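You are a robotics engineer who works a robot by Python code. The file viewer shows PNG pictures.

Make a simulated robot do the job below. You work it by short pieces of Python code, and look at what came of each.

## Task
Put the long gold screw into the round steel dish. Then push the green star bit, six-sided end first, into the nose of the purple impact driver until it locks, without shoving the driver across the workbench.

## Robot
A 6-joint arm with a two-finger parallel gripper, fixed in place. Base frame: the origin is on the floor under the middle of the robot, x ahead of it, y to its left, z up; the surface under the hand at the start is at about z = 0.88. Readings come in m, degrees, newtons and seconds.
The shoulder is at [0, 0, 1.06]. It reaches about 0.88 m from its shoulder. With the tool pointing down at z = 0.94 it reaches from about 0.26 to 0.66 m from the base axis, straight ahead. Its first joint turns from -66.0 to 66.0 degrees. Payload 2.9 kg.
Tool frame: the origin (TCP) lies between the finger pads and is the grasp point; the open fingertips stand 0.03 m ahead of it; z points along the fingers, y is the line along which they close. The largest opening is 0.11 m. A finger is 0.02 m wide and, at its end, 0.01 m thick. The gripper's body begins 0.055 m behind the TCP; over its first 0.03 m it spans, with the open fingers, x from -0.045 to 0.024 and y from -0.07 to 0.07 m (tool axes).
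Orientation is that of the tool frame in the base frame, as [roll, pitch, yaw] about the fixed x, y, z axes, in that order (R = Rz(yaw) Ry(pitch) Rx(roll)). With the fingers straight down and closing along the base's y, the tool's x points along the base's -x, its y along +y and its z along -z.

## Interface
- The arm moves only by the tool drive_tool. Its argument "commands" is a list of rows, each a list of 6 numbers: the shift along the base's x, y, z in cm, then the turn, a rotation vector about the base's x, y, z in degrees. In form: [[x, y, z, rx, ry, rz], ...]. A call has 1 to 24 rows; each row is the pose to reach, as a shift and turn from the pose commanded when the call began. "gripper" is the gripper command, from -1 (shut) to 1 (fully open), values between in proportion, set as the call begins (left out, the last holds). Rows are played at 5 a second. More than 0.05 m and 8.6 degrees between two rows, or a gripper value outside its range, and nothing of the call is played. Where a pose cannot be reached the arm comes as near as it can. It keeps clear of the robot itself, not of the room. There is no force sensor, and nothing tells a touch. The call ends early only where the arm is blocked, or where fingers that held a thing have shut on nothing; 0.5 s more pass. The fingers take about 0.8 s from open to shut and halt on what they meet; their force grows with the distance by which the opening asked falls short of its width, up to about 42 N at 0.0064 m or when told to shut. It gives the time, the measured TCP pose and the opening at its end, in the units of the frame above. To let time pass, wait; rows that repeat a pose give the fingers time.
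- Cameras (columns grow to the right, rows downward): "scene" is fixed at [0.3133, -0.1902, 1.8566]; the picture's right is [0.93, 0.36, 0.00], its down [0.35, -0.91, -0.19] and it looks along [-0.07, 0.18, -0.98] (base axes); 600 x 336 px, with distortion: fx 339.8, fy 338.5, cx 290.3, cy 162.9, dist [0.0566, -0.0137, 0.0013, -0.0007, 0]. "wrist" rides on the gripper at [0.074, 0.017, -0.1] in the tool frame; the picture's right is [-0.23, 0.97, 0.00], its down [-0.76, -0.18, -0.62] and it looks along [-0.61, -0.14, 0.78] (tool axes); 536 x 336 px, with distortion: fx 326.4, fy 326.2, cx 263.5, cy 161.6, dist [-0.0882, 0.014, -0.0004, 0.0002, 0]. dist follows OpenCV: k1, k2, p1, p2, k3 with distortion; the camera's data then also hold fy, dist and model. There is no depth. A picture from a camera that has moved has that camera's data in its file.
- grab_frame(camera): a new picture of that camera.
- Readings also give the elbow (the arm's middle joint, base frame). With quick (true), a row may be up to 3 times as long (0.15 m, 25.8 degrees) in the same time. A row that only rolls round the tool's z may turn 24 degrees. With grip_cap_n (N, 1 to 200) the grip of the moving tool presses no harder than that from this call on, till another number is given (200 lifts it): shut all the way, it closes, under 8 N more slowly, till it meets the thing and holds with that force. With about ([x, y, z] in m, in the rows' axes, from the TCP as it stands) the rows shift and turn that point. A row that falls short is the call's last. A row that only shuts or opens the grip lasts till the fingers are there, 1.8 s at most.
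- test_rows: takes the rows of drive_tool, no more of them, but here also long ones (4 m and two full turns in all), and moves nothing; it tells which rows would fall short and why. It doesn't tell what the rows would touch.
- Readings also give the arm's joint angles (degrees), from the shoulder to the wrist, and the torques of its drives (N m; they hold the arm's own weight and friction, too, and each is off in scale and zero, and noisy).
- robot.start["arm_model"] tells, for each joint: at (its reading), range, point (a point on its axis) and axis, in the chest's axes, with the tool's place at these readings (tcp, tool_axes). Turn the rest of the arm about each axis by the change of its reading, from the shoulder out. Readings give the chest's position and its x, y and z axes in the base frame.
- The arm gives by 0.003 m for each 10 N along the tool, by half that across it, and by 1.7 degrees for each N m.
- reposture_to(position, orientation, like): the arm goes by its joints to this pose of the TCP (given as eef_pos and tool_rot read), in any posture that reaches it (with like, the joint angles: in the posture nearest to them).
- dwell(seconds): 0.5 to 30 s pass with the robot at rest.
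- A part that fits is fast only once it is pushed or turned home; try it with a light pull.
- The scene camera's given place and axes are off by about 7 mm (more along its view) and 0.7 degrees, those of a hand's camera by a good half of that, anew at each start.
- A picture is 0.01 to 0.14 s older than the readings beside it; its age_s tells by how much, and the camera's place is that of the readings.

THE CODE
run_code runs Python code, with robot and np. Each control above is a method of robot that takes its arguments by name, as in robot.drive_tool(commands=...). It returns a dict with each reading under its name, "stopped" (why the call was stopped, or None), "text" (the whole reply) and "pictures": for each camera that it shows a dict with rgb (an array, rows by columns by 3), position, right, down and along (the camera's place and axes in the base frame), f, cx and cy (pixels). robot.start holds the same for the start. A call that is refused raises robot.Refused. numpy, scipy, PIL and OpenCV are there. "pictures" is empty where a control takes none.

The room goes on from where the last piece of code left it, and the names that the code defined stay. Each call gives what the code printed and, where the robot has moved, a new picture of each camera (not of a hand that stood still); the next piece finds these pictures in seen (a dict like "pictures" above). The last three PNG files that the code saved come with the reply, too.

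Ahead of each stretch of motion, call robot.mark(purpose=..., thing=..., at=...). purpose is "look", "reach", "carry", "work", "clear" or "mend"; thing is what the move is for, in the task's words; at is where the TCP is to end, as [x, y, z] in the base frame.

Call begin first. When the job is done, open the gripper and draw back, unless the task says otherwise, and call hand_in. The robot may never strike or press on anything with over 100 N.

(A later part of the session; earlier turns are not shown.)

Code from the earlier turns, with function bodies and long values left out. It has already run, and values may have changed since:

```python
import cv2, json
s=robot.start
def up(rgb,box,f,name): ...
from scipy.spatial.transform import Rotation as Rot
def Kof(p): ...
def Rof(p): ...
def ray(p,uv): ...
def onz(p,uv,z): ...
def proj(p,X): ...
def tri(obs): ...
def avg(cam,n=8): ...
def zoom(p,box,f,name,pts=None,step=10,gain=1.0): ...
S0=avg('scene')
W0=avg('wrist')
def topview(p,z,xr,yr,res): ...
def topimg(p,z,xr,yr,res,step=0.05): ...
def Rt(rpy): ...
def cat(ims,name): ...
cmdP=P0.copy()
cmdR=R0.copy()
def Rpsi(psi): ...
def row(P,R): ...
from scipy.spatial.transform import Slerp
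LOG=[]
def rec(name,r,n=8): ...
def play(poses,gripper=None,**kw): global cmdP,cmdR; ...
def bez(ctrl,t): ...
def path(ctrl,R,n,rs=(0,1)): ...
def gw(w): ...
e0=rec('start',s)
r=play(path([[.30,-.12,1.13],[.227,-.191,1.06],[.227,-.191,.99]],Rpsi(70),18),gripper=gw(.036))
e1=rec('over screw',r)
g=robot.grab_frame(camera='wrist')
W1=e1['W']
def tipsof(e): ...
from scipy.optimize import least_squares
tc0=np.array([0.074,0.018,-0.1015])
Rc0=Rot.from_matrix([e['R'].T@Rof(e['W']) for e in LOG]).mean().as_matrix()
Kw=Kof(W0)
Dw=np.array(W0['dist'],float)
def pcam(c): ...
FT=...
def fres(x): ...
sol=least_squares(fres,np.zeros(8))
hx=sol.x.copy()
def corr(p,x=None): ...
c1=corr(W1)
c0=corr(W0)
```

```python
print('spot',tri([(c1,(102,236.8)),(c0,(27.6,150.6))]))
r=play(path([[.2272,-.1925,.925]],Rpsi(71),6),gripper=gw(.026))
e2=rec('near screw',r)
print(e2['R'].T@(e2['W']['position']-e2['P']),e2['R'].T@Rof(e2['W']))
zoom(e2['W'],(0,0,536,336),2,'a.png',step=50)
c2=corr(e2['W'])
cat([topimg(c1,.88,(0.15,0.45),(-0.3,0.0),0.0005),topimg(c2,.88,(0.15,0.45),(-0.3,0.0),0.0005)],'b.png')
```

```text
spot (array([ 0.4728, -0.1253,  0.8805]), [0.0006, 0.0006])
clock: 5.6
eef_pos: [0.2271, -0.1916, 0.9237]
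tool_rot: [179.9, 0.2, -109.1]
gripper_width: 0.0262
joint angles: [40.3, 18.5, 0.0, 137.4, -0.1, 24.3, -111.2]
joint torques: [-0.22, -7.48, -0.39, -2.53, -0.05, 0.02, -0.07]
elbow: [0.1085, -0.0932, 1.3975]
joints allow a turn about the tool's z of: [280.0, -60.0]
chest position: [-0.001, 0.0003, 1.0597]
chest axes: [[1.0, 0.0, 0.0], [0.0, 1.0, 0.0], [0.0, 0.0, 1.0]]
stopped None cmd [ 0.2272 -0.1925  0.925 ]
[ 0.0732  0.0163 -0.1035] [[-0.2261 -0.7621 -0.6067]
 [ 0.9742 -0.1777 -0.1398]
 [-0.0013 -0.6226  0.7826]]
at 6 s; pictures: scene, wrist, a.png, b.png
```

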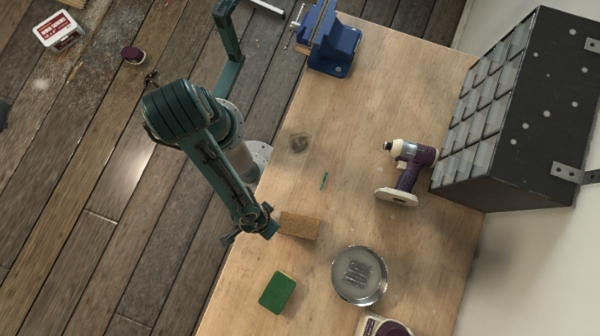

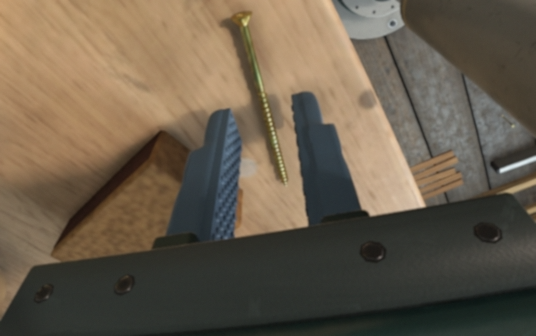

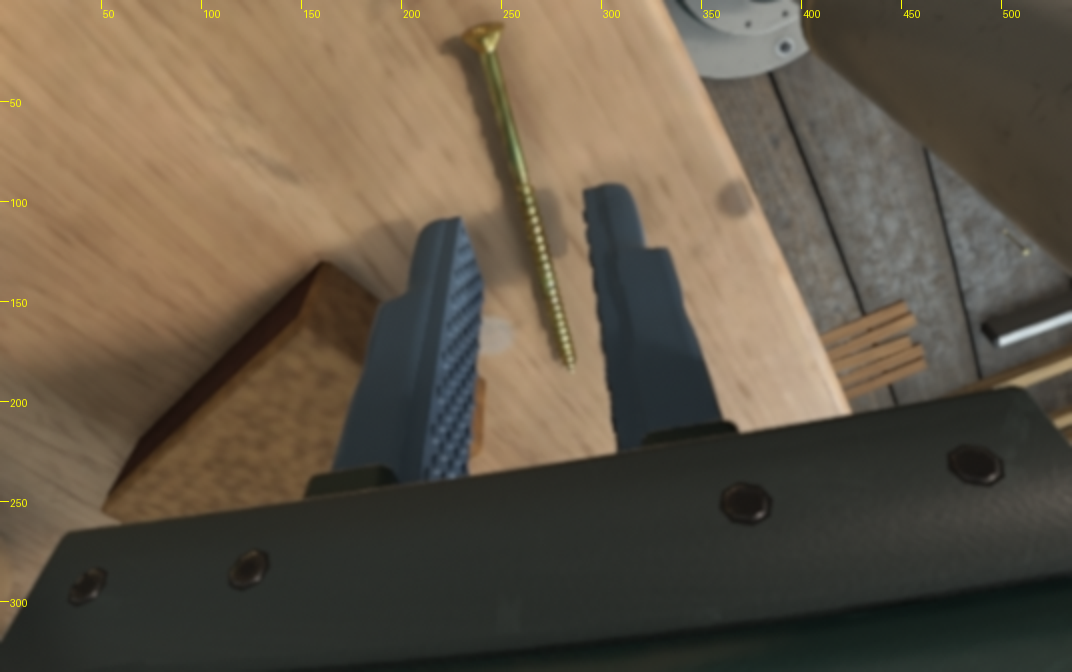

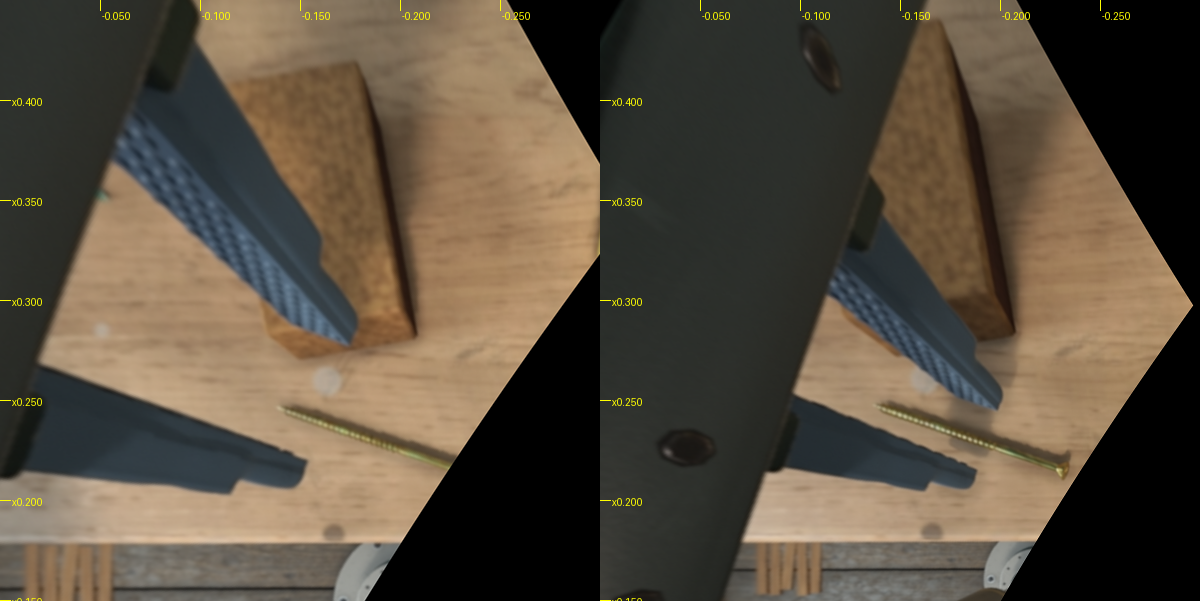

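```python
from scipy import ndimage as ndi
def woodmask(rgb):
    f=cv2.GaussianBlur(rgb.astype(np.float32),(0,0),.8);R_,G_,B_=f[...,0],f[...,1],f[...,2]
    m=(R_>70)&(G_/R_>.68)&(G_/R_<.93)&(B_/R_>.5)&(B_/R_<.80)&(G_>B_*1.12)
    return ndi.binary_erosion(ndi.binary_opening(m,iterations=2),iterations=3)
def camof(P,R,x,base):
    Rc=R@Rot.from_rotvec(x[3:6],degrees=True).as_matrix()@Rc0
    q=dict(base);q['position']=P+R@(tc0+x[:3]*1e-3);q['right'],q['down'],q['along']=Rc.T;return q
def toolof(p):
    Rtool=Rot.from_matrix(Rof(p)).as_matrix()@Rc0.T;return p['position']-Rtool@tc0,Rtool
def projf(p,X):
    c=(np.atleast_2d(X)-p['position'])@Rof(p);x=c[:,0]/c[:,2];y=c[:,1]/c[:,2];r2=x*x+y*y;k1,k2,p1,p2,k3=p['dist'];g=1+k1*r2+k2*r2*r2
    return np.stack([p['f']*(x*g+2*p1*x*y+p2*(r2+2*x*x))+p['cx'],p['fy']*(y*g+p1*(r2+2*y*y)+2*p2*x*y)+p['cy']],-1)
def undist(p,uv):
    n=cv2.undistortPointsIter(np.array(uv,float).reshape(-1,1,2),Kof(p),np.array(p['dist'],float),None,None,(3,30,1e-9))[:,0] if hasattr(cv2,'undistortPointsIter') else cv2.undistortPoints(np.array(uv,float).reshape(-1,1,2),Kof(p),np.array(p['dist'],float))[:,0]
    return np.c_[n,np.ones(len(n))]
BOXES=[((.265,.395),(-.212,-.125),.92),((.45,.61),(-.315,-.15),.925),((.50,.63),(-.025,.03),.955),((.495,.63),(.08,.18),.94)]
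XR=(0.182,0.635);YR=(-0.30,0.45);RES=.0005
def rect(p,z):
    m=woodmask(p['rgb']).astype(np.uint8)
    for xr,yr,zt in BOXES:
        C=np.array([[x,y,zz] for x in np.linspace(*xr,8) for y in np.linspace(*yr,8) for zz in (z,zt)])
        c=(C-p['position'])@Rof(p);ok=(c[:,2]>.02)&(np.hypot(c[:,0],c[:,1])<1.6*c[:,2])
        if ok.sum()>2: cv2.fillConvexPoly(m,cv2.convexHull(projf(p,C[ok]).astype(np.int32)),0)
    g=np.log(p.get('flt',p['rgb'].astype(np.float32)).mean(2)+5).astype(np.float32)
    q=dict(p);q['rgb']=g;T=topview(q,z,XR,YR,RES);q['rgb']=m.astype(np.float32);M=(np.abs(topview(q,z,XR,YR,RES)-1)<.01).astype(np.float32)
    return T,M
def band(T,M,s1,s2):
    G=lambda a,s:cv2.GaussianBlur(a,(0,0),s)
    return (G(T*M,s1)/(G(M,s1)+1e-6)-G(T*M,s2)/(G(M,s2)+1e-6))*M
def match(pa,pb,ra,rb,z,h=22,sr=10,st=24,s1=1.2,s2=5,th=.7):
    A=band(*ra,s1,s2);B=band(*rb,s1,s2);Mm=ndi.minimum_filter(ra[1]*rb[1],size=2*h+5);out=[]
    for i in range(h+sr,A.shape[0]-h-sr,st):
        for j in range(h+sr,A.shape[1]-h-sr,st):
            if Mm[i,j]<1: continue
            c=cv2.matchTemplate(B[i-h-sr:i+h+sr+1,j-h-sr:j+h+sr+1],A[i-h:i+h+1,j-h:j+h+1],cv2.TM_CCOEFF_NORMED)
            a,b=np.unravel_index(c.argmax(),c.shape)
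            if c.max()<th or min(a,b)<1 or max(a,b)>2*sr-1: continue
            g=np.array([c[a+1,b]-c[a-1,b],c[a,b+1]-c[a,b-1]])/2;xy=(c[a+1,b+1]+c[a-1,b-1]-c[a+1,b-1]-c[a-1,b+1])/4
            H=-np.array([[c[a+1,b]+c[a-1,b]-2*c[a,b],xy],[xy,c[a,b+1]+c[a,b-1]-2*c[a,b]]],float)
            if np.linalg.eigvalsh(H)[0]<.003: continue
            d=np.linalg.solve(H,g)
            if np.abs(d).max()>1: continue
            Xa=np.array([XR[1]-i*RES,YR[1]-j*RES,z]);Xb=Xa-np.r_[(a-sr+d[0])*RES,(b-sr+d[1])*RES,0]
            Lw=np.linalg.cholesky(H*20/(1.03-c.max())).T/RES
            out.append((Xa,Xb,Lw))
    if len(out)<3: return None
    return undist(pa,projf(pa,np.array([o[0] for o in out]))),undist(pb,projf(pb,np.array([o[1] for o in out]))),np.array([o[2] for o in out])
ZT=.88;SX=np.zeros(6);MATCH={}
def scam(x=None,base=None):
    x=SX if x is None else x
    q=dict(S0 if base is None else base);q['position']=S0['position']+x[:3]*1e-3;q['right'],q['down'],q['along']=(Rot.from_rotvec(x[3:],degrees=True).as_matrix()@Rot.from_matrix(Rof(S0)).as_matrix()).T;return q
def initpose(e):
    if 'eP' not in e:
        P,R=toolof(e['W']);e['eP']=(P+e['P']+e['cP'])/3;e['eR']=Rot.from_matrix([R,e['R'],e['cR']]).mean().as_matrix()
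def cam(e): initpose(e);return camof(e['eP'],e['eR'],hx,e['W'])
def domatch(new=None):
    cs={-1:scam()};cs.update({i:cam(e) for i,e in enumerate(LOG)});rs={i:rect(c,ZT) for i,c in cs.items()}
    for i in cs:
        for j in cs:
            if j>i and (new is None or j in new):
                far=i<=0
                m=match(cs[i],cs[j],rs[i],rs[j],ZT,**(dict(h=36,s1=3,s2=12,sr=14,st=36) if i<0 else dict(h=28,s1=2,s2=8,st=28) if i==0 else {}))
                if m is not None: MATCH[i,j]=m
                else: MATCH.pop((i,j),None)
def hit(c,n,z):
    d=n@Rof(c).T;return (c['position']+d*((z-c['position'][2])/d[:,2:]))[:,:2]
def rv(A,B): return Rot.from_matrix(A@B.T).as_rotvec(degrees=True)
def BA(verbose=True):
    global hx,SX,ZT,BAcov
    n=len(LOG);pri=[[(e['P'],e['R'],.7,.12),toolof(e['W'])+(.7,.12),(e['cP'],e['cR'],)+((5,1) if e.get('contact') else (.7,.15))] for e in LOG]
    def un(x): return [(e['eP']+x[15+6*i:18+6*i]*1e-3,Rot.from_rotvec(x[18+6*i:21+6*i],degrees=True).as_matrix()@e['eR']) for i,e in enumerate(LOG)]
    wts={k:np.ones(len(m[0])) for k,m in MATCH.items()}
    def mres(x):
        ps=un(x);cs={i:camof(P,R,x[:8],{}) for i,(P,R) in enumerate(ps)};cs[-1]=scam(x[8:14],{});z=.88+x[14]*1e-3
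        return ps,{k:np.einsum('nij,nj->ni',L,hit(cs[k[0]],a,z)-hit(cs[k[1]],b,z)) for k,(a,b,L) in MATCH.items()}
    def res(x):
        ps,mr=mres(x);o=[fres(x[:8]),x[8:11]/8,x[11:14]/.6,[x[14]/5]]
        for (P,R),pr in zip(ps,pri):
            for P_,R_,a,b in pr: o+=[(P-P_)*1e3/a,rv(R,R_)/b]
        hs=np.mean([P[2]+.1 for P,R in ps])-.88-x[14]*1e-3
        o+=[(mr[k]*wts[k][:,None]).ravel()*hs0/hs for k in mr]
        return np.concatenate(o)
    hs0=np.mean([e['eP'][2]+.1 for e in LOG])-ZT
    x=np.r_[hx,SX,(ZT-.88)*1e3,np.zeros(6*n)]
    for it in range(6):
        f0=res(x);J=np.stack([(res(x+1e-3*np.eye(len(x))[k])-f0)/1e-3 for k in range(len(x))],1)
        x=x-np.linalg.solve(J.T@J,J.T@f0);ps,mr=mres(x)
        for k in mr: wts[k]=1/np.sqrt(1+(mr[k]**2).sum(1)/4)
    BAcov=np.linalg.inv(J.T@J);sd=np.sqrt(np.diag(BAcov))
    hx=x[:8].copy();SX=x[8:14].copy();ZT=.88+x[14]*1e-3
    for e,(P,R) in zip(LOG,ps): e['eP'],e['eR']=P,R
    print('hx',hx,'\nsd',sd[:8],'\nSX',SX,'ZT',ZT,sd[14])
    if verbose:
        print({k:(len(v),round(float(np.median(np.linalg.norm(v,axis=1))),2)) for k,v in mr.items()})
    for e in LOG: print(e['name'],e['eP'],'-cmd',(e['eP']-e['cP'])*1e3,rv(e['eR'],e['cR']))
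for e in LOG: initpose(e)
import time;t=time.time()
domatch();BA();domatch();BA();print(time.time()-t)
```

```text
hx [ 1.9678 -1.0158  1.4135 -0.1384  0.2721  0.0757  0.803  -0.0258] 
sd [0.3793 0.2359 0.5584 0.0677 0.0792 0.0816 0.1788 0.0107] 
SX [ 8.2798  2.8031 -9.9873 -0.1404  0.5109  0.1852] ZT 0.8796011209122063 0.6234490843584005
{(-1, 0): (169, 0.72), (-1, 1): (9, 0.41), (1, 2): (14, 0.17)}
start [0.3644 0.2553 1.1472] -cmd [0.0269 0.0505 0.262 ] [-0.0023  0.0418 -0.0007]
over screw [ 0.2277 -0.1903  0.9901] -cmd [0.6822 0.7154 0.067 ] [ 0.0597  0.0636 -0.0322]
near screw [ 0.2276 -0.1919  0.9245] -cmd [ 0.3973  0.5586 -0.4865] [ 0.1433  0.0917 -0.0192]
hx [ 2.0217 -1.0244  1.435  -0.1456  0.2494  0.0822  0.8048 -0.0256] 
sd [0.3774 0.2324 0.5576 0.0667 0.0772 0.0779 0.1787 0.0107] 
SX [ 7.8656  3.1903 -9.7118 -0.1669  0.4847  0.1778] ZT 0.8795473383593255 0.600875058575367
{(-1, 0): (174, 0.74), (-1, 1): (10, 0.39), (1, 2): (14, 0.19), (-1, 2): (4, 0.66)}
start [0.3644 0.2552 1.1472] -cmd [0.0124 0.0489 0.2681] [-0.0019  0.0417  0.0019]
over screw [ 0.2277 -0.1903  0.9901] -cmd [0.6948 0.7031 0.0739] [ 0.0624  0.0659 -0.0391]
near screw [ 0.2276 -0.1919  0.9245] -cmd [ 0.4002  0.5715 -0.4999] [ 0.1423  0.0905 -0.0189]
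4.341418981552124
at 6 s; pictures: none, as the robot has not moved
```

```python
c2=cam(e2)
for uv in [(285.5,185),(262,92),(241,15)]:
    X=onz(c2,uv,ZT+.003);print(X,e2['eR'].T@(X-e2['eP']))
r=play(path([[.2275,-.1928,.9108]],Rpsi(71),4))
r=play([(cmdP,cmdR)],gripper=-1,grip_cap_n=20)
e3=rec('screw gripped',r)
zoom(e3['W'],(170,0,370,250),4,'a.png',step=50)
```

```text
[ 0.245  -0.1412  0.8825] [-0.0536 -0.0001  0.0421]
[ 0.2245 -0.1992  0.8825] [0.008  0.0004 0.0419]
[ 0.2129 -0.2336  0.8825] [0.0443 0.0002 0.0419]
clock: 6.6
eef_pos: [0.2283, -0.192, 0.9101]
tool_rot: [179.9, 0.1, -109.1]
gripper_width: 0.0262
joint angles: [40.4, 21.0, 0.0, 137.8, -0.1, 21.4, -111.3]
joint torques: [-0.1, -7.79, 0.05, -2.75, -0.05, -0.03, -0.09]
elbow: [0.1222, -0.1043, 1.3905]
joints allow a turn about the tool's z of: [280.0, -60.0]
chest position: [-0.001, 0.0003, 1.0597]
chest axes: [[1.0, 0.0, 0.0], [0.0, 1.0, 0.0], [0.0, 0.0, 1.0]]
stopped None cmd [ 0.2275 -0.1928  0.9108]
clock: 8.8
eef_pos: [0.2275, -0.1929, 0.9103]
tool_rot: [179.9, 0.1, -109.1]
gripper_width: 0.0026
joint angles: [40.4, 20.9, 0.0, 137.9, -0.1, 21.3, -111.3]
joint torques: [-0.29, -7.6, -0.4, -2.46, 0.01, -0.01, -0.07]
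elbow: [0.1203, -0.101, 1.3925]
joints allow a turn about the tool's z of: [280.0, -60.0]
chest position: [-0.001, 0.0003, 1.0597]
chest axes: [[1.0, 0.0, 0.0], [0.0, 1.0, 0.0], [0.0, 0.0, 1.0]]
stopped None cmd [ 0.2275 -0.1928  0.9108]
at 9 s; pictures: scene, wrist, a.png
```

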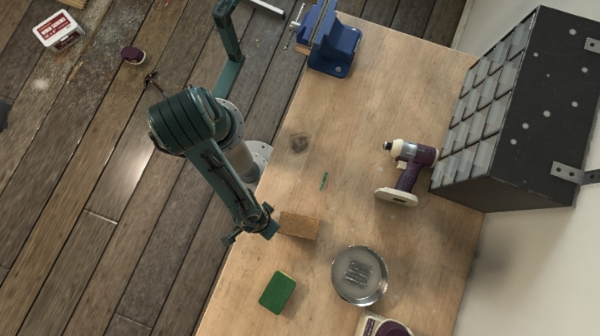

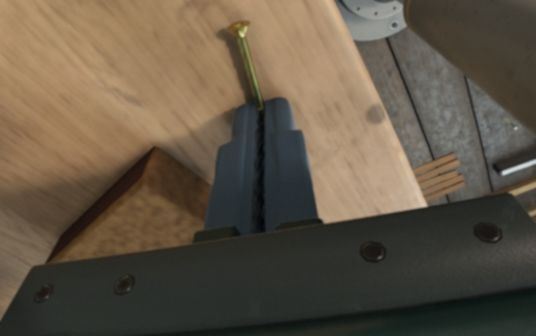

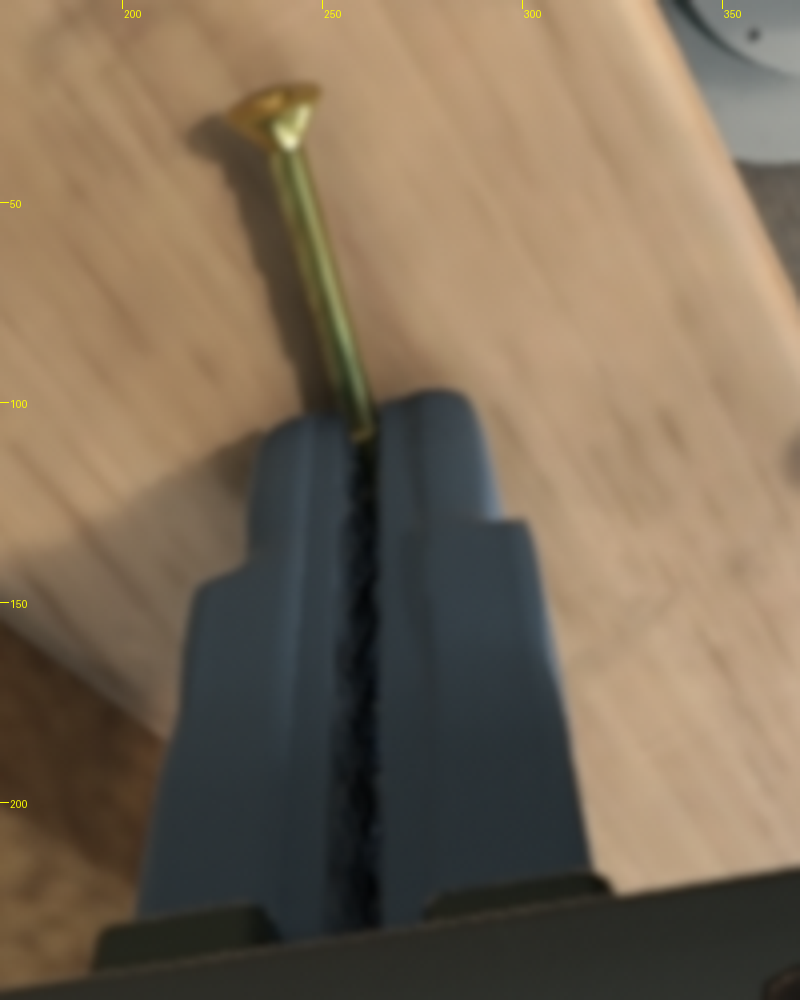

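```python
initpose(e3);domatch();BA()
sc=scam()
rim=[(355,244.3),(368,247),(379,255.5),(386,268),(387.7,282),(383.5,294),(373,303),(361,306),(348,303),(337,294),(331,281),(330.5,268),(335,256),(344,248)]
for z in (.90,.91,.92):
    X=np.array([onz(sc,uv,z) for uv in rim]);so=least_squares(lambda c:np.hypot(*(X[:,:2]-c[:2]).T)-c[2],[.52,-.23,.07]);print(z,so.x,np.abs(so.fun).max())
    th=np.linspace(0,2*np.pi,90);C=np.c_[so.x[0]+so.x[2]*np.cos(th),so.x[1]+so.x[2]*np.sin(th),th*0+z]
    if z==.91: CC=C
cat([zoom(W1,(0,150,80,290),6,None,proj(cam(e1),CC)),zoom(W0,(0,150,80,290),6,None,proj(cam(e0),CC))],'a.png')
for z in (.885,.895): print([onz(sc,uv,z) for uv in [(350,258),(371.5,266),(364,289),(342,280)]])
```

```text
hx [ 1.9646 -1.0508  1.4924 -0.1463  0.2579  0.07    0.7843 -0.0262] 
sd [0.3744 0.2243 0.5521 0.0632 0.0754 0.0755 0.1777 0.0107] 
SX [ 8.0333  3.0009 -9.5372 -0.1675  0.4849  0.1903] ZT 0.8793995902943529 0.568634116557388
{(-1, 0): (174, 0.73), (-1, 1): (10, 0.43), (1, 2): (14, 0.22), (-1, 2): (4, 0.69), (-1, 3): (4, 0.39), (1, 3): (13, 0.34), (2, 3): (21, 0.32)}
start [0.3644 0.2552 1.1472] -cmd [0.023  0.0214 0.3072] [-0.0029  0.0328  0.0019]
over screw [ 0.2277 -0.1906  0.9901] -cmd [0.7371 0.4485 0.1348] [ 0.0431  0.0694 -0.0313]
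near screw [ 0.2277 -0.1922  0.9245] -cmd [ 0.4655  0.3171 -0.5239] [ 0.1193  0.0871 -0.0281]
screw gripped [ 0.2277 -0.1925  0.9103] -cmd [ 0.2277  0.3181 -0.5035] [ 0.0983  0.0429 -0.0007]
0.9 [ 0.5237 -0.2315  0.0764] 0.0017452382750119122
0.91 [ 0.5216 -0.231   0.0756] 0.0017268108050857989
0.92 [ 0.5195 -0.2306  0.0747] 0.0017083820444762782
[array([ 0.4912, -0.2001,  0.885 ]), array([ 0.5516, -0.1983,  0.885 ]), array([ 0.5515, -0.2611,  0.885 ]), array([ 0.4899, -0.2614,  0.885 ])]
[array([ 0.4894, -0.2   ,  0.895 ]), array([ 0.5492, -0.1982,  0.895 ]), array([ 0.5491, -0.2603,  0.895 ]), array([ 0.4882, -0.2607,  0.895 ])]
at 9 s; pictures: a.png
```

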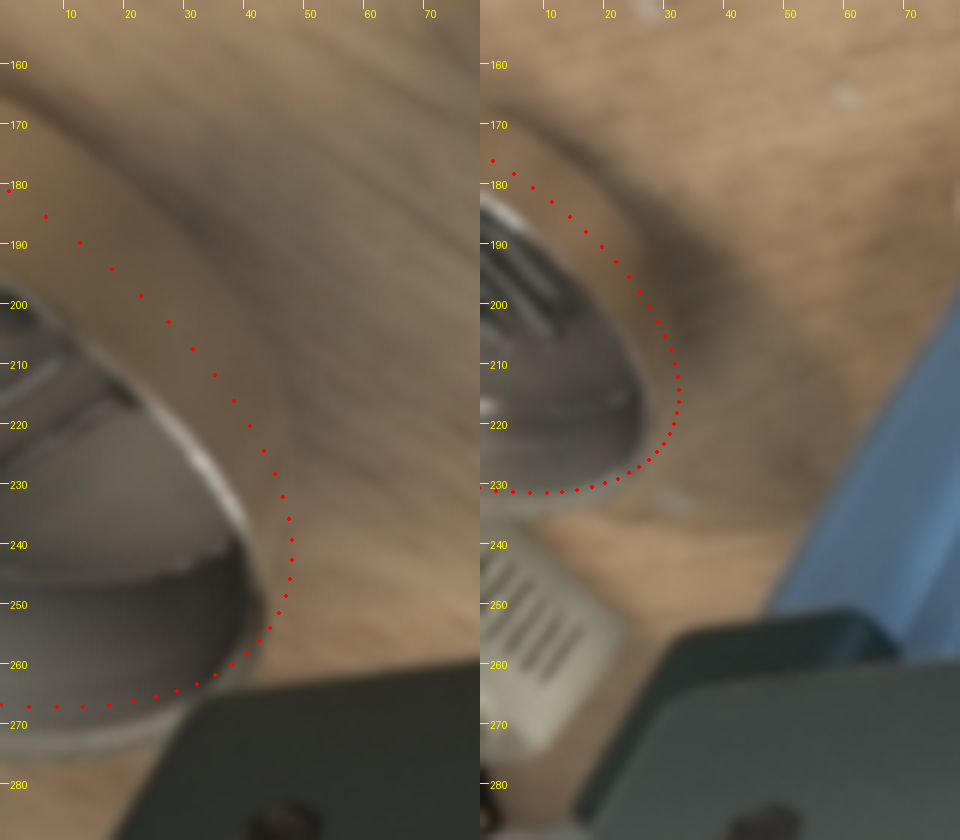

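```python
robot.mark(purpose='carry',thing='long gold screw',at=[.52,-.231,.928])
ps=path([[.2275,-.1928,1.02],[.27,-.198,1.01],[.50,-.228,1.01],[.519,-.234,.97]],Rpsi(80),16)
print(np.array([p for p,_ in ps]))
r=play(ps)
e4=rec('over dish',r)
zoom(e4['W'],(60,0,460,260),3,'a.png',step=20)
```

```text
[[ 0.2275 -0.1928  0.9143]
 [ 0.2278 -0.1928  0.9245]
 [ 0.2294 -0.193   0.9411]
 [ 0.2353 -0.1938  0.9627]
 [ 0.2519 -0.1959  0.9839]
 [ 0.2798 -0.1995  0.9968]
 [ 0.3128 -0.2039  1.0026]
 [ 0.3476 -0.2085  1.0043]
 [ 0.3824 -0.2132  1.0034]
 [ 0.4158 -0.2178  1.0009]
 [ 0.4465 -0.2222  0.997 ]
 [ 0.473  -0.2261  0.992 ]
 [ 0.4944 -0.2294  0.986 ]
 [ 0.5094 -0.2319  0.9793]
 [ 0.5172 -0.2335  0.9729]
 [ 0.519  -0.234   0.97  ]]
clock: 12.4
eef_pos: [0.5185, -0.2347, 0.9693]
tool_rot: [180.0, 0.1, -100.0]
gripper_width: 0.0027
joint angles: [24.4, 45.5, 0.0, 73.5, -0.2, 61.2, -104.2]
joint torques: [0.1, -15.51, -0.69, -4.74, -0.13, 0.02, -0.02]
elbow: [0.2554, -0.1156, 1.2966]
joints allow a turn about the tool's z of: [270.0, -60.0]
chest position: [-0.001, 0.0003, 1.0597]
chest axes: [[1.0, 0.0, 0.0], [0.0, 1.0, 0.0], [0.0, 0.0, 1.0]]
stopped None cmd [ 0.519 -0.234  0.97 ]
at 12 s; pictures: scene, wrist, a.png
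```

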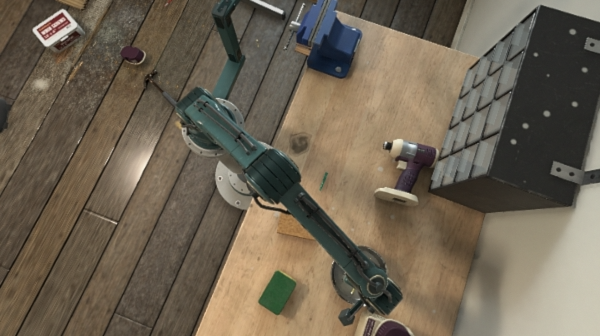

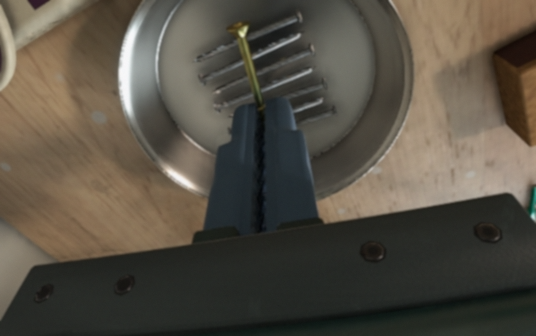

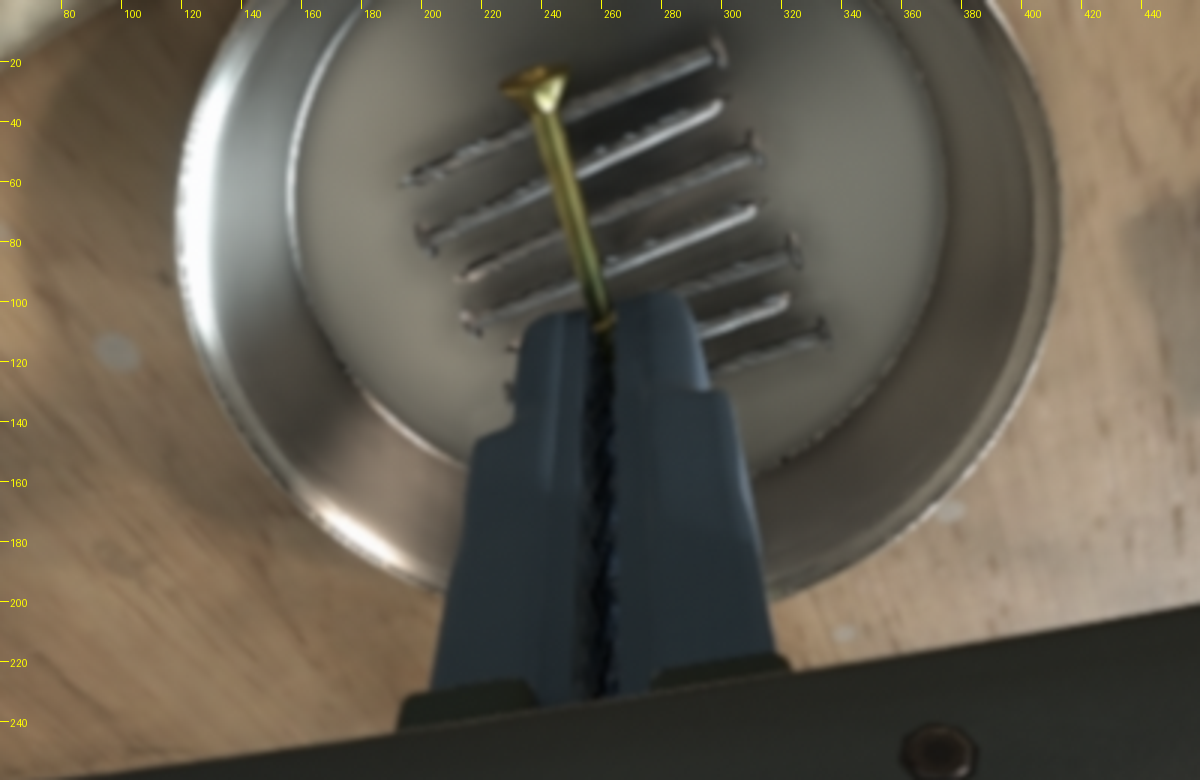

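```python
initpose(e4);domatch([4]);BA(False)
c4=cam(e4);sc=scam()
rim4=[(140,0),(126,25),(118,60),(120,100),(133,135),(158,168),(190,191),(330,194),(370,172),(398,135),(412,95),(413,60),(403,22)]
flo=[(176,0),(161,28),(156.5,62),(161,98),(180,131),(205,151),(322,153),(350,130),(370,98),(375,62),(367,25),(354,2)]
for nm,pts,zs in (('rim',rim4,(.91,.92,.925)),('floor',flo,(.885,.89,.895,.90))):
  for z in zs:
    X=np.array([onz(c4,uv,z) for uv in pts]);so=least_squares(lambda c:np.hypot(*(X[:,:2]-c[:2]).T)-c[2],[.52,-.23,.07]);print(nm,z,so.x,np.abs(so.fun).max())
ims=[]
for z in (.885,.895):
    ims+=[topimg(c4,z,(0.47,0.57),(-0.28,-0.18),0.0003,.02),topimg(sc,z,(0.47,0.57),(-0.28,-0.18),0.0003,.02)]
cat(ims,'a.png')
for z in (.885,.89,.895,.90): print(z,[onz(c4,uv,z)[:2] for uv in [(194,60.5),(300.5,16),(335.5,110),(213.5,107.5),(312,68.5)]])
```

```text
hx [ 1.963  -1.0512  1.4949 -0.1464  0.258   0.0701  0.7835 -0.0262] 
sd [0.3744 0.2243 0.5521 0.0632 0.0754 0.0755 0.1776 0.0107] 
SX [ 8.0334  3.0003 -9.5451 -0.1675  0.4848  0.1902] ZT 0.8793923956388202 0.5685679898911135
start [0.3644 0.2552 1.1472] -cmd [0.0231 0.0221 0.3031] [-0.003   0.0328  0.0019]
over screw [ 0.2277 -0.1906  0.9901] -cmd [0.7373 0.4483 0.1311] [ 0.0431  0.0695 -0.0313]
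near screw [ 0.2277 -0.1922  0.9245] -cmd [ 0.4654  0.3169 -0.5279] [ 0.1193  0.0872 -0.0282]
screw gripped [ 0.2277 -0.1925  0.9103] -cmd [ 0.2275  0.3178 -0.5076] [ 0.0984  0.043  -0.0007]
over dish [ 0.5194 -0.2345  0.9696] -cmd [ 0.3779 -0.4748 -0.38  ] [ 0.075  -0.      0.0349]
rim 0.91 [ 0.5231 -0.2245  0.0808] 0.0014644307675794194
rim 0.92 [ 0.521  -0.2297  0.0757] 0.0013726343870784918
rim 0.925 [ 0.5199 -0.2322  0.0732] 0.0013267360207970813
floor 0.885 [ 0.5219 -0.2275  0.0666] 0.0010431659955628392
floor 0.89 [ 0.521  -0.2296  0.0648] 0.0010149006365545027
floor 0.895 [ 0.5201 -0.2317  0.063 ] 0.0009866352497743328
floor 0.9 [ 0.5193 -0.2339  0.0612] 0.0009583698667670754
0.885 [array([ 0.5544, -0.2574]), array([ 0.4889, -0.2563]), array([ 0.4875, -0.1925]), array([ 0.5588, -0.2252]), array([ 0.4927, -0.2253])]
0.89 [array([ 0.5526, -0.2587]), array([ 0.4889, -0.2576]), array([ 0.4875, -0.1956]), array([ 0.5569, -0.2274]), array([ 0.4926, -0.2275])]
0.895 [array([ 0.5509, -0.26  ]), array([ 0.4889, -0.259 ]), array([ 0.4876, -0.1987]), array([ 0.555 , -0.2296]), array([ 0.4925, -0.2297])]
0.9 [array([ 0.5491, -0.2614]), array([ 0.4889, -0.2604]), array([ 0.4876, -0.2018]), array([ 0.5532, -0.2318]), array([ 0.4924, -0.2319])]
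at 12 s; pictures: a.png
```

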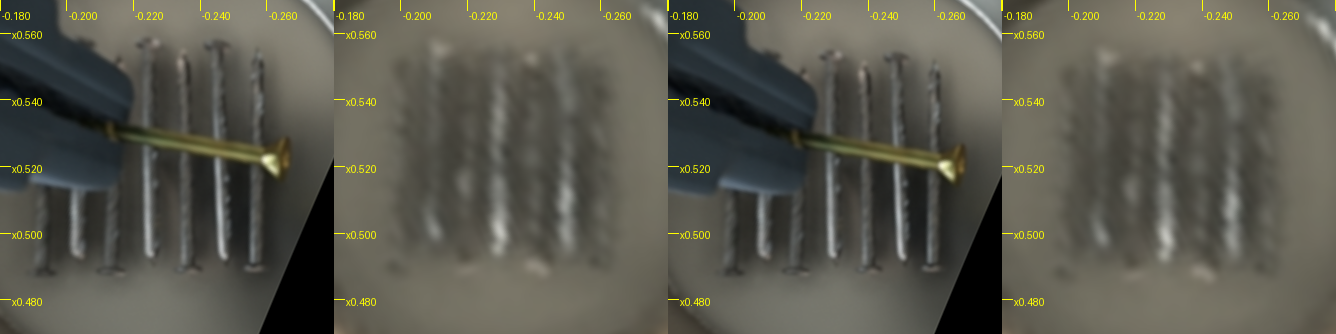

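```python
robot.mark(purpose='carry',thing='long gold screw',at=[.5195,-.2345,.931])
r=play(path([[.5195,-.2345,.931]],Rpsi(80),5))
robot.mark(purpose='clear',thing='long gold screw',at=[.5195,-.2345,.931])
r=play([(cmdP,cmdR)],gripper=gw(.028))
e5=rec('screw released',r)
zoom(e5['W'],(60,0,460,260),3,'a.png',step=20)
sc=scam();c0=cam(e0)
print(onz(sc,(326.2,171.8),ZT+.003),onz(sc,(319.7,190.3),ZT+.003),onz(c0,(49,50.5),ZT+.003),onz(c0,(9.5,62.7),ZT+.003))
```

```text
clock: 13.7
eef_pos: [0.5193, -0.2338, 0.9299]
tool_rot: [180.0, 0.1, -100.0]
gripper_width: 0.0027
joint angles: [24.4, 48.5, 0.0, 75.4, -0.2, 56.3, -104.2]
joint torques: [-0.34, -15.81, 0.02, -4.51, -0.03, -0.07, -0.06]
elbow: [0.2686, -0.1229, 1.2826]
joints allow a turn about the tool's z of: [270.0, -60.0]
chest position: [-0.001, 0.0003, 1.0597]
chest axes: [[1.0, 0.0, 0.0], [0.0, 1.0, 0.0], [0.0, 0.0, 1.0]]
stopped None cmd [ 0.5195 -0.2345  0.931 ]
clock: 14.2
eef_pos: [0.5193, -0.2338, 0.9299]
tool_rot: [180.0, 0.1, -100.0]
gripper_width: 0.0278
joint angles: [24.4, 48.5, 0.0, 75.4, -0.2, 56.3, -104.2]
joint torques: [-0.25, -14.98, -0.25, -4.61, -0.1, 0.0, -0.09]
elbow: [0.2686, -0.1229, 1.2826]
joints allow a turn about the tool's z of: [270.0, -60.0]
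chest position: [-0.001, 0.0003, 1.0597]
chest axes: [[1.0, 0.0, 0.0], [0.0, 1.0, 0.0], [0.0, 0.0, 1.0]]
stopped None cmd [ 0.5195 -0.2345  0.931 ]
[0.3494 0.0004 0.8824] [ 0.3507 -0.0566  0.8824] [0.3507 0.0012 0.8824] [ 0.3502 -0.0569  0.8824]
at 14 s; pictures: scene, wrist, a.png
```

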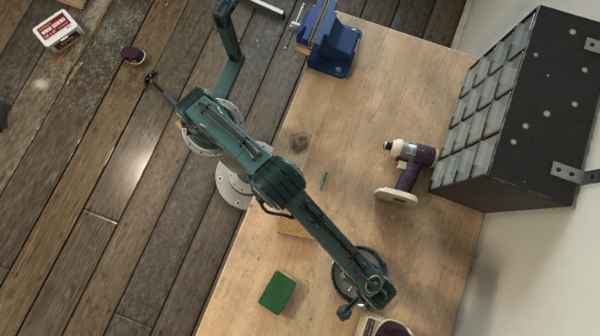

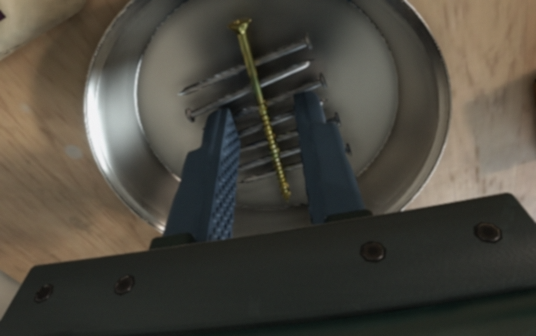

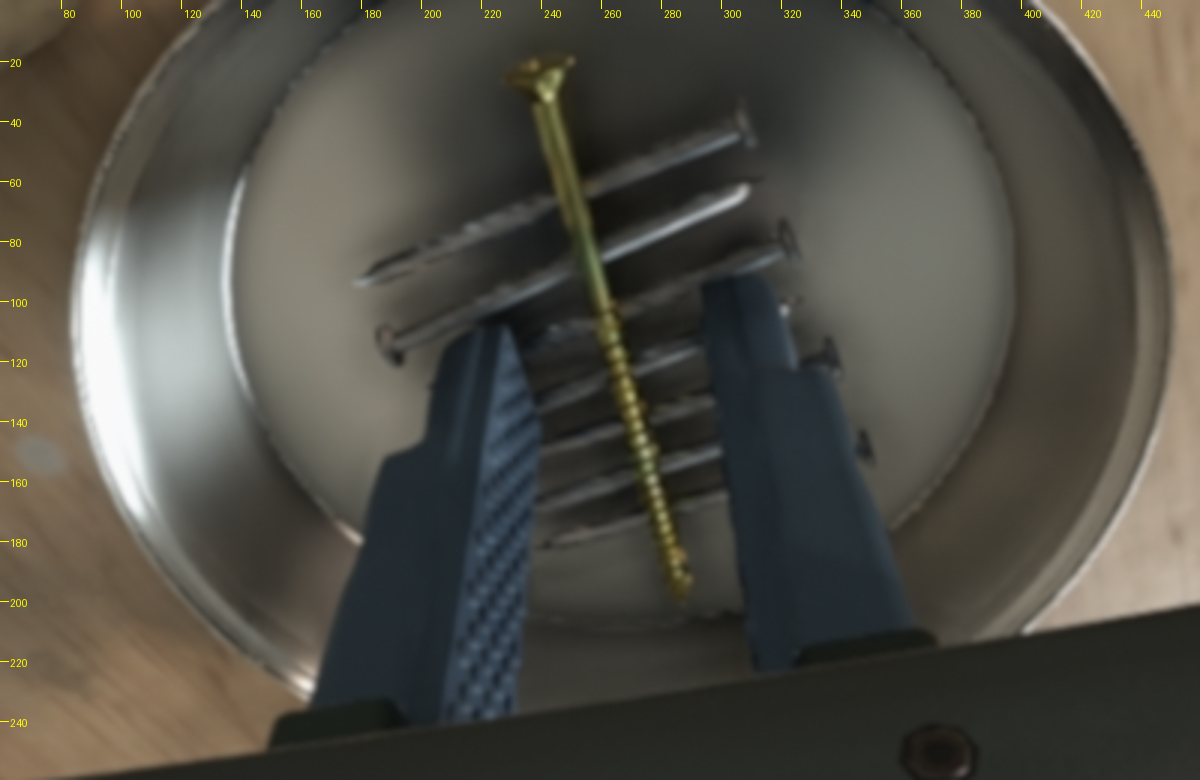

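```python
robot.mark(purpose='reach',thing='green star bit',at=[.3504,-.043,.911])
ps=path([[.5195,-.2345,1.03],[.48,-.19,1.01],[.3504,-.043,1.02],[.3504,-.043,.955]],Rpsi(90),15)
print(np.array([p for p,_ in ps]))
r=play(ps)
e6=rec('over bit',r)
initpose(e5);initpose(e6);domatch([5,6]);BA()
zoom(e6['W'],(220,40,320,170),8,'a.png',step=10)
```

```text
[[ 0.5195 -0.2345  0.9345]
 [ 0.5192 -0.2341  0.945 ]
 [ 0.5174 -0.2321  0.9617]
 [ 0.5111 -0.225   0.9821]
 [ 0.4967 -0.2088  0.9984]
 [ 0.477  -0.1865  1.0065]
 [ 0.4552 -0.1618  1.0091]
 [ 0.4328 -0.1364  1.0082]
 [ 0.411  -0.1117  1.0049]
 [ 0.3909 -0.0889  0.9992]
 [ 0.3736 -0.0693  0.9912]
 [ 0.3604 -0.0543  0.9806]
 [ 0.3527 -0.0457  0.9684]
 [ 0.3505 -0.0432  0.9585]
 [ 0.3504 -0.043   0.955 ]]
clock: 17.5
eef_pos: [0.3495, -0.0431, 0.9528]
tool_rot: [-180.0, 0.0, -90.0]
gripper_width: 0.0278
joint angles: [6.9, 19.7, 0.0, 125.7, 0.1, 34.6, -96.9]
joint torques: [-0.22, -8.71, -0.62, -3.81, -0.11, -0.05, -0.03]
elbow: [0.1487, -0.0187, 1.3956]
joints allow a turn about the tool's z of: [270.0, -70.0]
chest position: [-0.001, 0.0003, 1.0597]
chest axes: [[1.0, 0.0, 0.0], [0.0, 1.0, 0.0], [0.0, 0.0, 1.0]]
stopped None cmd [ 0.3504 -0.043   0.955 ]
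hx [ 1.974  -0.9737  1.4196 -0.1313  0.2693  0.0908  0.8045 -0.0258] 
sd [0.3391 0.1934 0.5154 0.0495 0.0615 0.0688 0.169  0.0106] 
SX [ 8.1323  3.0189 -9.3293 -0.168   0.4887  0.2057] ZT 0.8794181856125243 0.5043129212538882
{(-1, 0): (174, 0.73), (-1, 1): (10, 0.42), (1, 2): (14, 0.23), (-1, 2): (4, 0.68), (-1, 3): (4, 0.42), (1, 3): (13, 0.32), (2, 3): (21, 0.32), (-1, 6): (14, 0.47), (0, 6): (35, 0.52)}
start [0.3644 0.2553 1.1472] -cmd [-0.0159  0.0983  0.3374] [0.013  0.0248 0.0385]
over screw [ 0.2278 -0.1905  0.9901] -cmd [0.7649 0.5118 0.134 ] [ 0.0465  0.0703 -0.0211]
near screw [ 0.2277 -0.1921  0.9245] -cmd [ 0.5063  0.3705 -0.5422] [ 0.1209  0.0901 -0.0213]
screw gripped [ 0.2278 -0.1924  0.9103] -cmd [ 0.2698  0.3675 -0.5235] [0.0998 0.047  0.0059]
over dish [ 0.5194 -0.2345  0.9696] -cmd [ 0.3779 -0.4748 -0.381 ] [ 0.075  -0.      0.0349]
screw released [ 0.5192 -0.2342  0.9306] -cmd [-0.2931  0.32   -0.3597] [0.1072 0.0286 0.0593]
over bit [ 0.3505 -0.0429  0.954 ] -cmd [ 0.0746  0.08   -1.0269] [-0.0807 -0.0374 -0.0869]
at 18 s; pictures: scene, wrist, a.png
```

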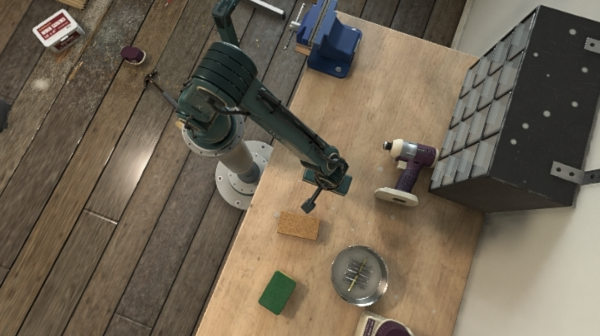

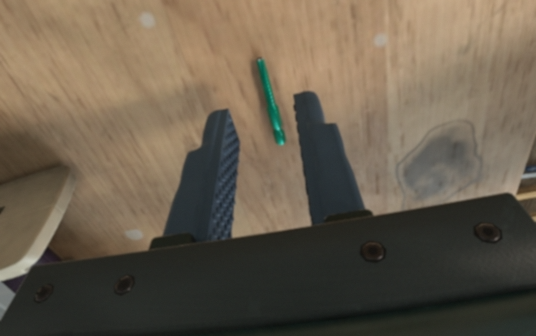

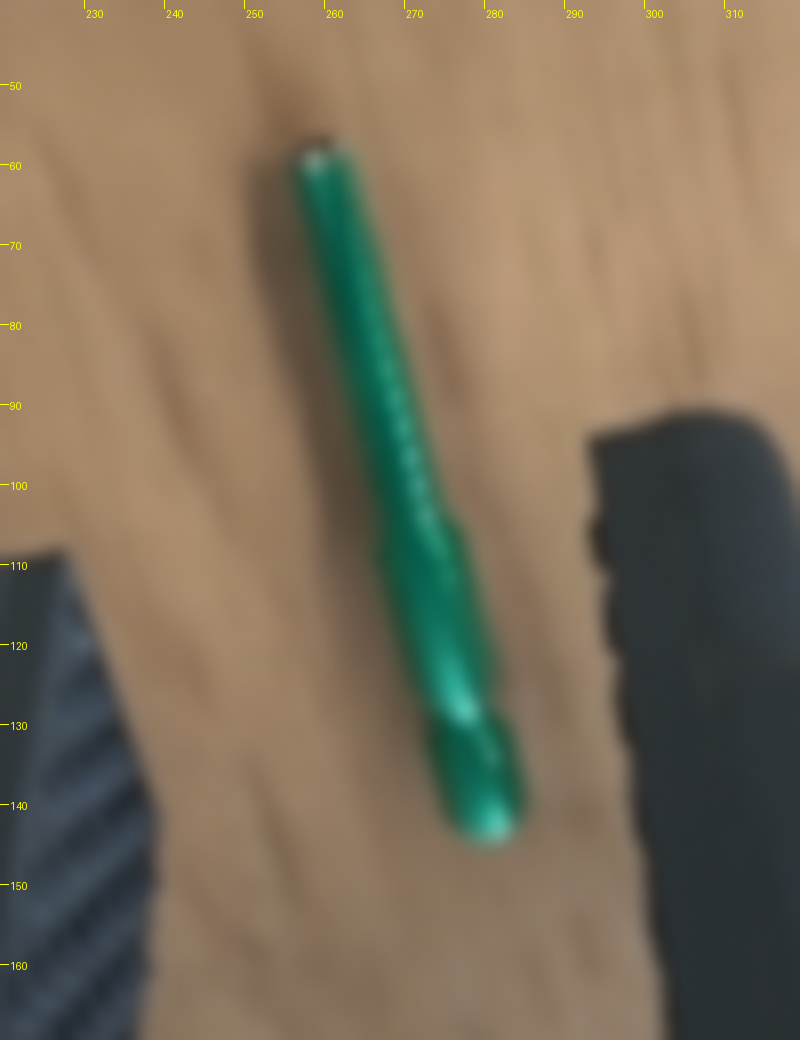

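```python
c6=cam(e6)
topimg(c6,ZT+.0032,(.335,.365),(-.065,.01),.00007,.005).save('a.png')
def bitprof(c,z,xr=(.34,.36),yr=(-.062,.006),res=.0001):
    q=dict(c);f=c['flt'];q['rgb']=f
    T=topview(q,z,xr,yr,res);g=T[...,1]-T[...,0]*.82
    xs=np.arange(xr[1],xr[0],-res);ys=np.arange(yr[1],yr[0],-res);out=[]
    for j in range(0,len(ys)-10,20):
        a=g[:,j:j+10].mean(1);a=a-np.median(a)
        if a.max()<15: continue
        m=np.where(a>a.max()/2)[0];out.append((ys[j+5],(xs[m[0]]+xs[m[-1]])/2,len(m)*res))
    return np.array(out)
print(bitprof(c6,ZT+.0032)*1e3)
```

```text
[[  1.5  350.2    3.5 ]
 [ -0.5  350.1    4.1 ]
 [ -2.5  350.     4.9 ]
 [ -4.5  349.95   5.4 ]
 [ -6.5  349.95   5.4 ]
 [ -8.5  349.95   4.8 ]
 [-10.5  350.1    3.7 ]
 [-12.5  350.15   4.  ]
 [-14.5  350.     4.7 ]
 [-16.5  349.95   5.2 ]
 [-18.5  349.95   5.4 ]
 [-20.5  349.9    5.5 ]
 [-22.5  349.95   5.6 ]
 [-24.5  349.95   5.4 ]
 [-26.5  349.95   4.8 ]
 [-28.5  350.     4.1 ]
 [-30.5  350.     3.9 ]
 [-32.5  349.95   3.8 ]
 [-34.5  349.95   3.8 ]
 [-36.5  349.95   3.8 ]
 [-38.5  350.     3.9 ]
 [-40.5  350.     3.9 ]
 [-42.5  350.     3.7 ]
 [-44.5  350.     3.7 ]
 [-46.5  350.     3.7 ]
 [-48.5  350.     3.9 ]
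 [-50.5  350.05   3.8 ]
 [-52.5  350.15   3.8 ]
 [-54.5  350.1    3.7 ]
 [-56.5  349.85   3.8 ]]
at 18 s; pictures: a.png
```

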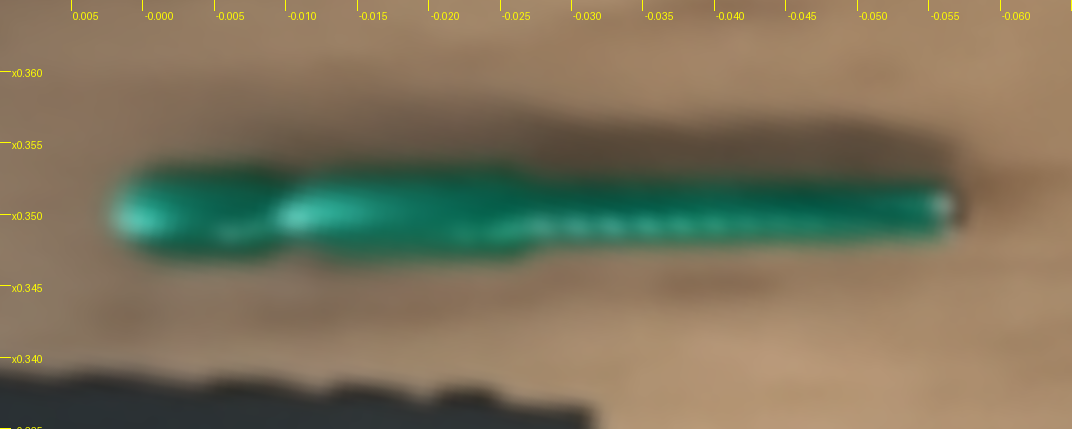

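```python
robot.mark(purpose='reach',thing='green star bit',at=[.35,-.041,.9108])
r=play(path([[.3499,-.041,.9109]],Rpsi(90.1),6),gripper=gw(.024))
e7=rec('at bit',r,16)
initpose(e7);domatch([7]);BA()
c7=cam(e7)
zoom(e7['W'],(220,80,320,200),9,'a.png',step=10)
topimg(c7,ZT+.0032,(.335,.365),(-.065,.01),.00007,.005).save('b.png')
print(bitprof(c7,ZT+.0032,xr=(.343,.357))*1e3)
```

```text
clock: 19.0
eef_pos: [0.35, -0.041, 0.9102]
tool_rot: [-180.0, 0.0, -90.0]
gripper_width: 0.0238
joint angles: [6.7, 25.7, 0.0, 127.7, 0.1, 26.5, -96.6]
joint torques: [-0.34, -9.31, -0.36, -2.62, -0.05, -0.09, 0.0]
elbow: [0.1824, -0.0225, 1.3793]
joints allow a turn about the tool's z of: [260.0, -70.0]
chest position: [-0.001, 0.0003, 1.0597]
chest axes: [[1.0, 0.0, 0.0], [0.0, 1.0, 0.0], [0.0, 0.0, 1.0]]
stopped None cmd [ 0.3499 -0.041   0.9109]
hx [ 2.0319 -0.9242  1.4174 -0.1221  0.2512  0.1037  0.8142 -0.0253] 
sd [0.3197 0.1818 0.4957 0.0437 0.0548 0.066  0.1643 0.0105] 
SX [ 7.9632  3.2904 -9.1129 -0.1814  0.4766  0.2092] ZT 0.879465783351508 0.47627139800405255
{(-1, 0): (174, 0.72), (-1, 1): (10, 0.42), (1, 2): (14, 0.23), (-1, 2): (4, 0.68), (-1, 3): (4, 0.44), (1, 3): (13, 0.31), (2, 3): (21, 0.32), (-1, 6): (14, 0.51), (0, 6): (35, 0.59), (-1, 7): (11, 0.8), (0, 7): (21, 0.54), (6, 7): (51, 0.33)}
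start [0.3644 0.2554 1.1472] -cmd [-0.0313  0.1779  0.3478] [0.0205 0.0302 0.0572]
over screw [ 0.2278 -0.1905  0.9902] -cmd [0.7882 0.546  0.1555] [ 0.0486  0.067  -0.0152]
near screw [ 0.2278 -0.1921  0.9245] -cmd [ 0.5539  0.4251 -0.5218] [ 0.1207  0.0907 -0.016 ]
screw gripped [ 0.2278 -0.1924  0.9103] -cmd [ 0.3208  0.4251 -0.5019] [0.0992 0.0488 0.0115]
over dish [ 0.5194 -0.2345  0.9696] -cmd [ 0.3779 -0.4748 -0.3789] [ 0.075  -0.      0.0349]
screw released [ 0.5192 -0.2342  0.9306] -cmd [-0.2931  0.32   -0.3576] [0.1072 0.0286 0.0593]
over bit [ 0.3506 -0.0429  0.954 ] -cmd [ 0.1652  0.0741 -0.9884] [-0.0629 -0.0132 -0.0432]
at bit [ 0.3496 -0.041   0.9103] -cmd [-0.3026  0.018  -0.6145] [-0.0747 -0.0475 -0.1558]
[[  1.5  350.35   3.4 ]
 [ -0.5  350.25   3.8 ]
 [ -2.5  350.1    4.5 ]
 [ -4.5  349.95   5.  ]
 [ -6.5  349.9    4.7 ]
 [ -8.5  349.95   4.  ]
 [-10.5  350.2    3.7 ]
 [-12.5  350.3    3.9 ]
 [-14.5  350.2    4.1 ]
 [-16.5  350.05   4.6 ]
 [-18.5  349.95   5.  ]
 [-20.5  349.95   5.  ]
 [-22.5  349.95   5.  ]
 [-24.5  349.85   4.6 ]
 [-26.5  349.9    4.1 ]
 [-28.5  350.15   4.  ]
 [-30.5  350.2    3.9 ]
 [-32.5  350.2    3.9 ]
 [-34.5  350.2    3.9 ]
 [-36.5  350.2    3.7 ]
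 [-38.5  350.15   3.6 ]
 [-40.5  350.15   3.6 ]
 [-42.5  350.15   3.6 ]
 [-44.5  350.2    3.7 ]
 [-46.5  350.25   3.8 ]
 [-48.5  350.2    3.7 ]
 [-50.5  350.2    3.7 ]
 [-52.5  350.2    3.5 ]
 [-54.5  350.15   3.6 ]
 [-56.5  349.7    3.3 ]]
at 19 s; pictures: scene, wrist, a.png, b.png
```

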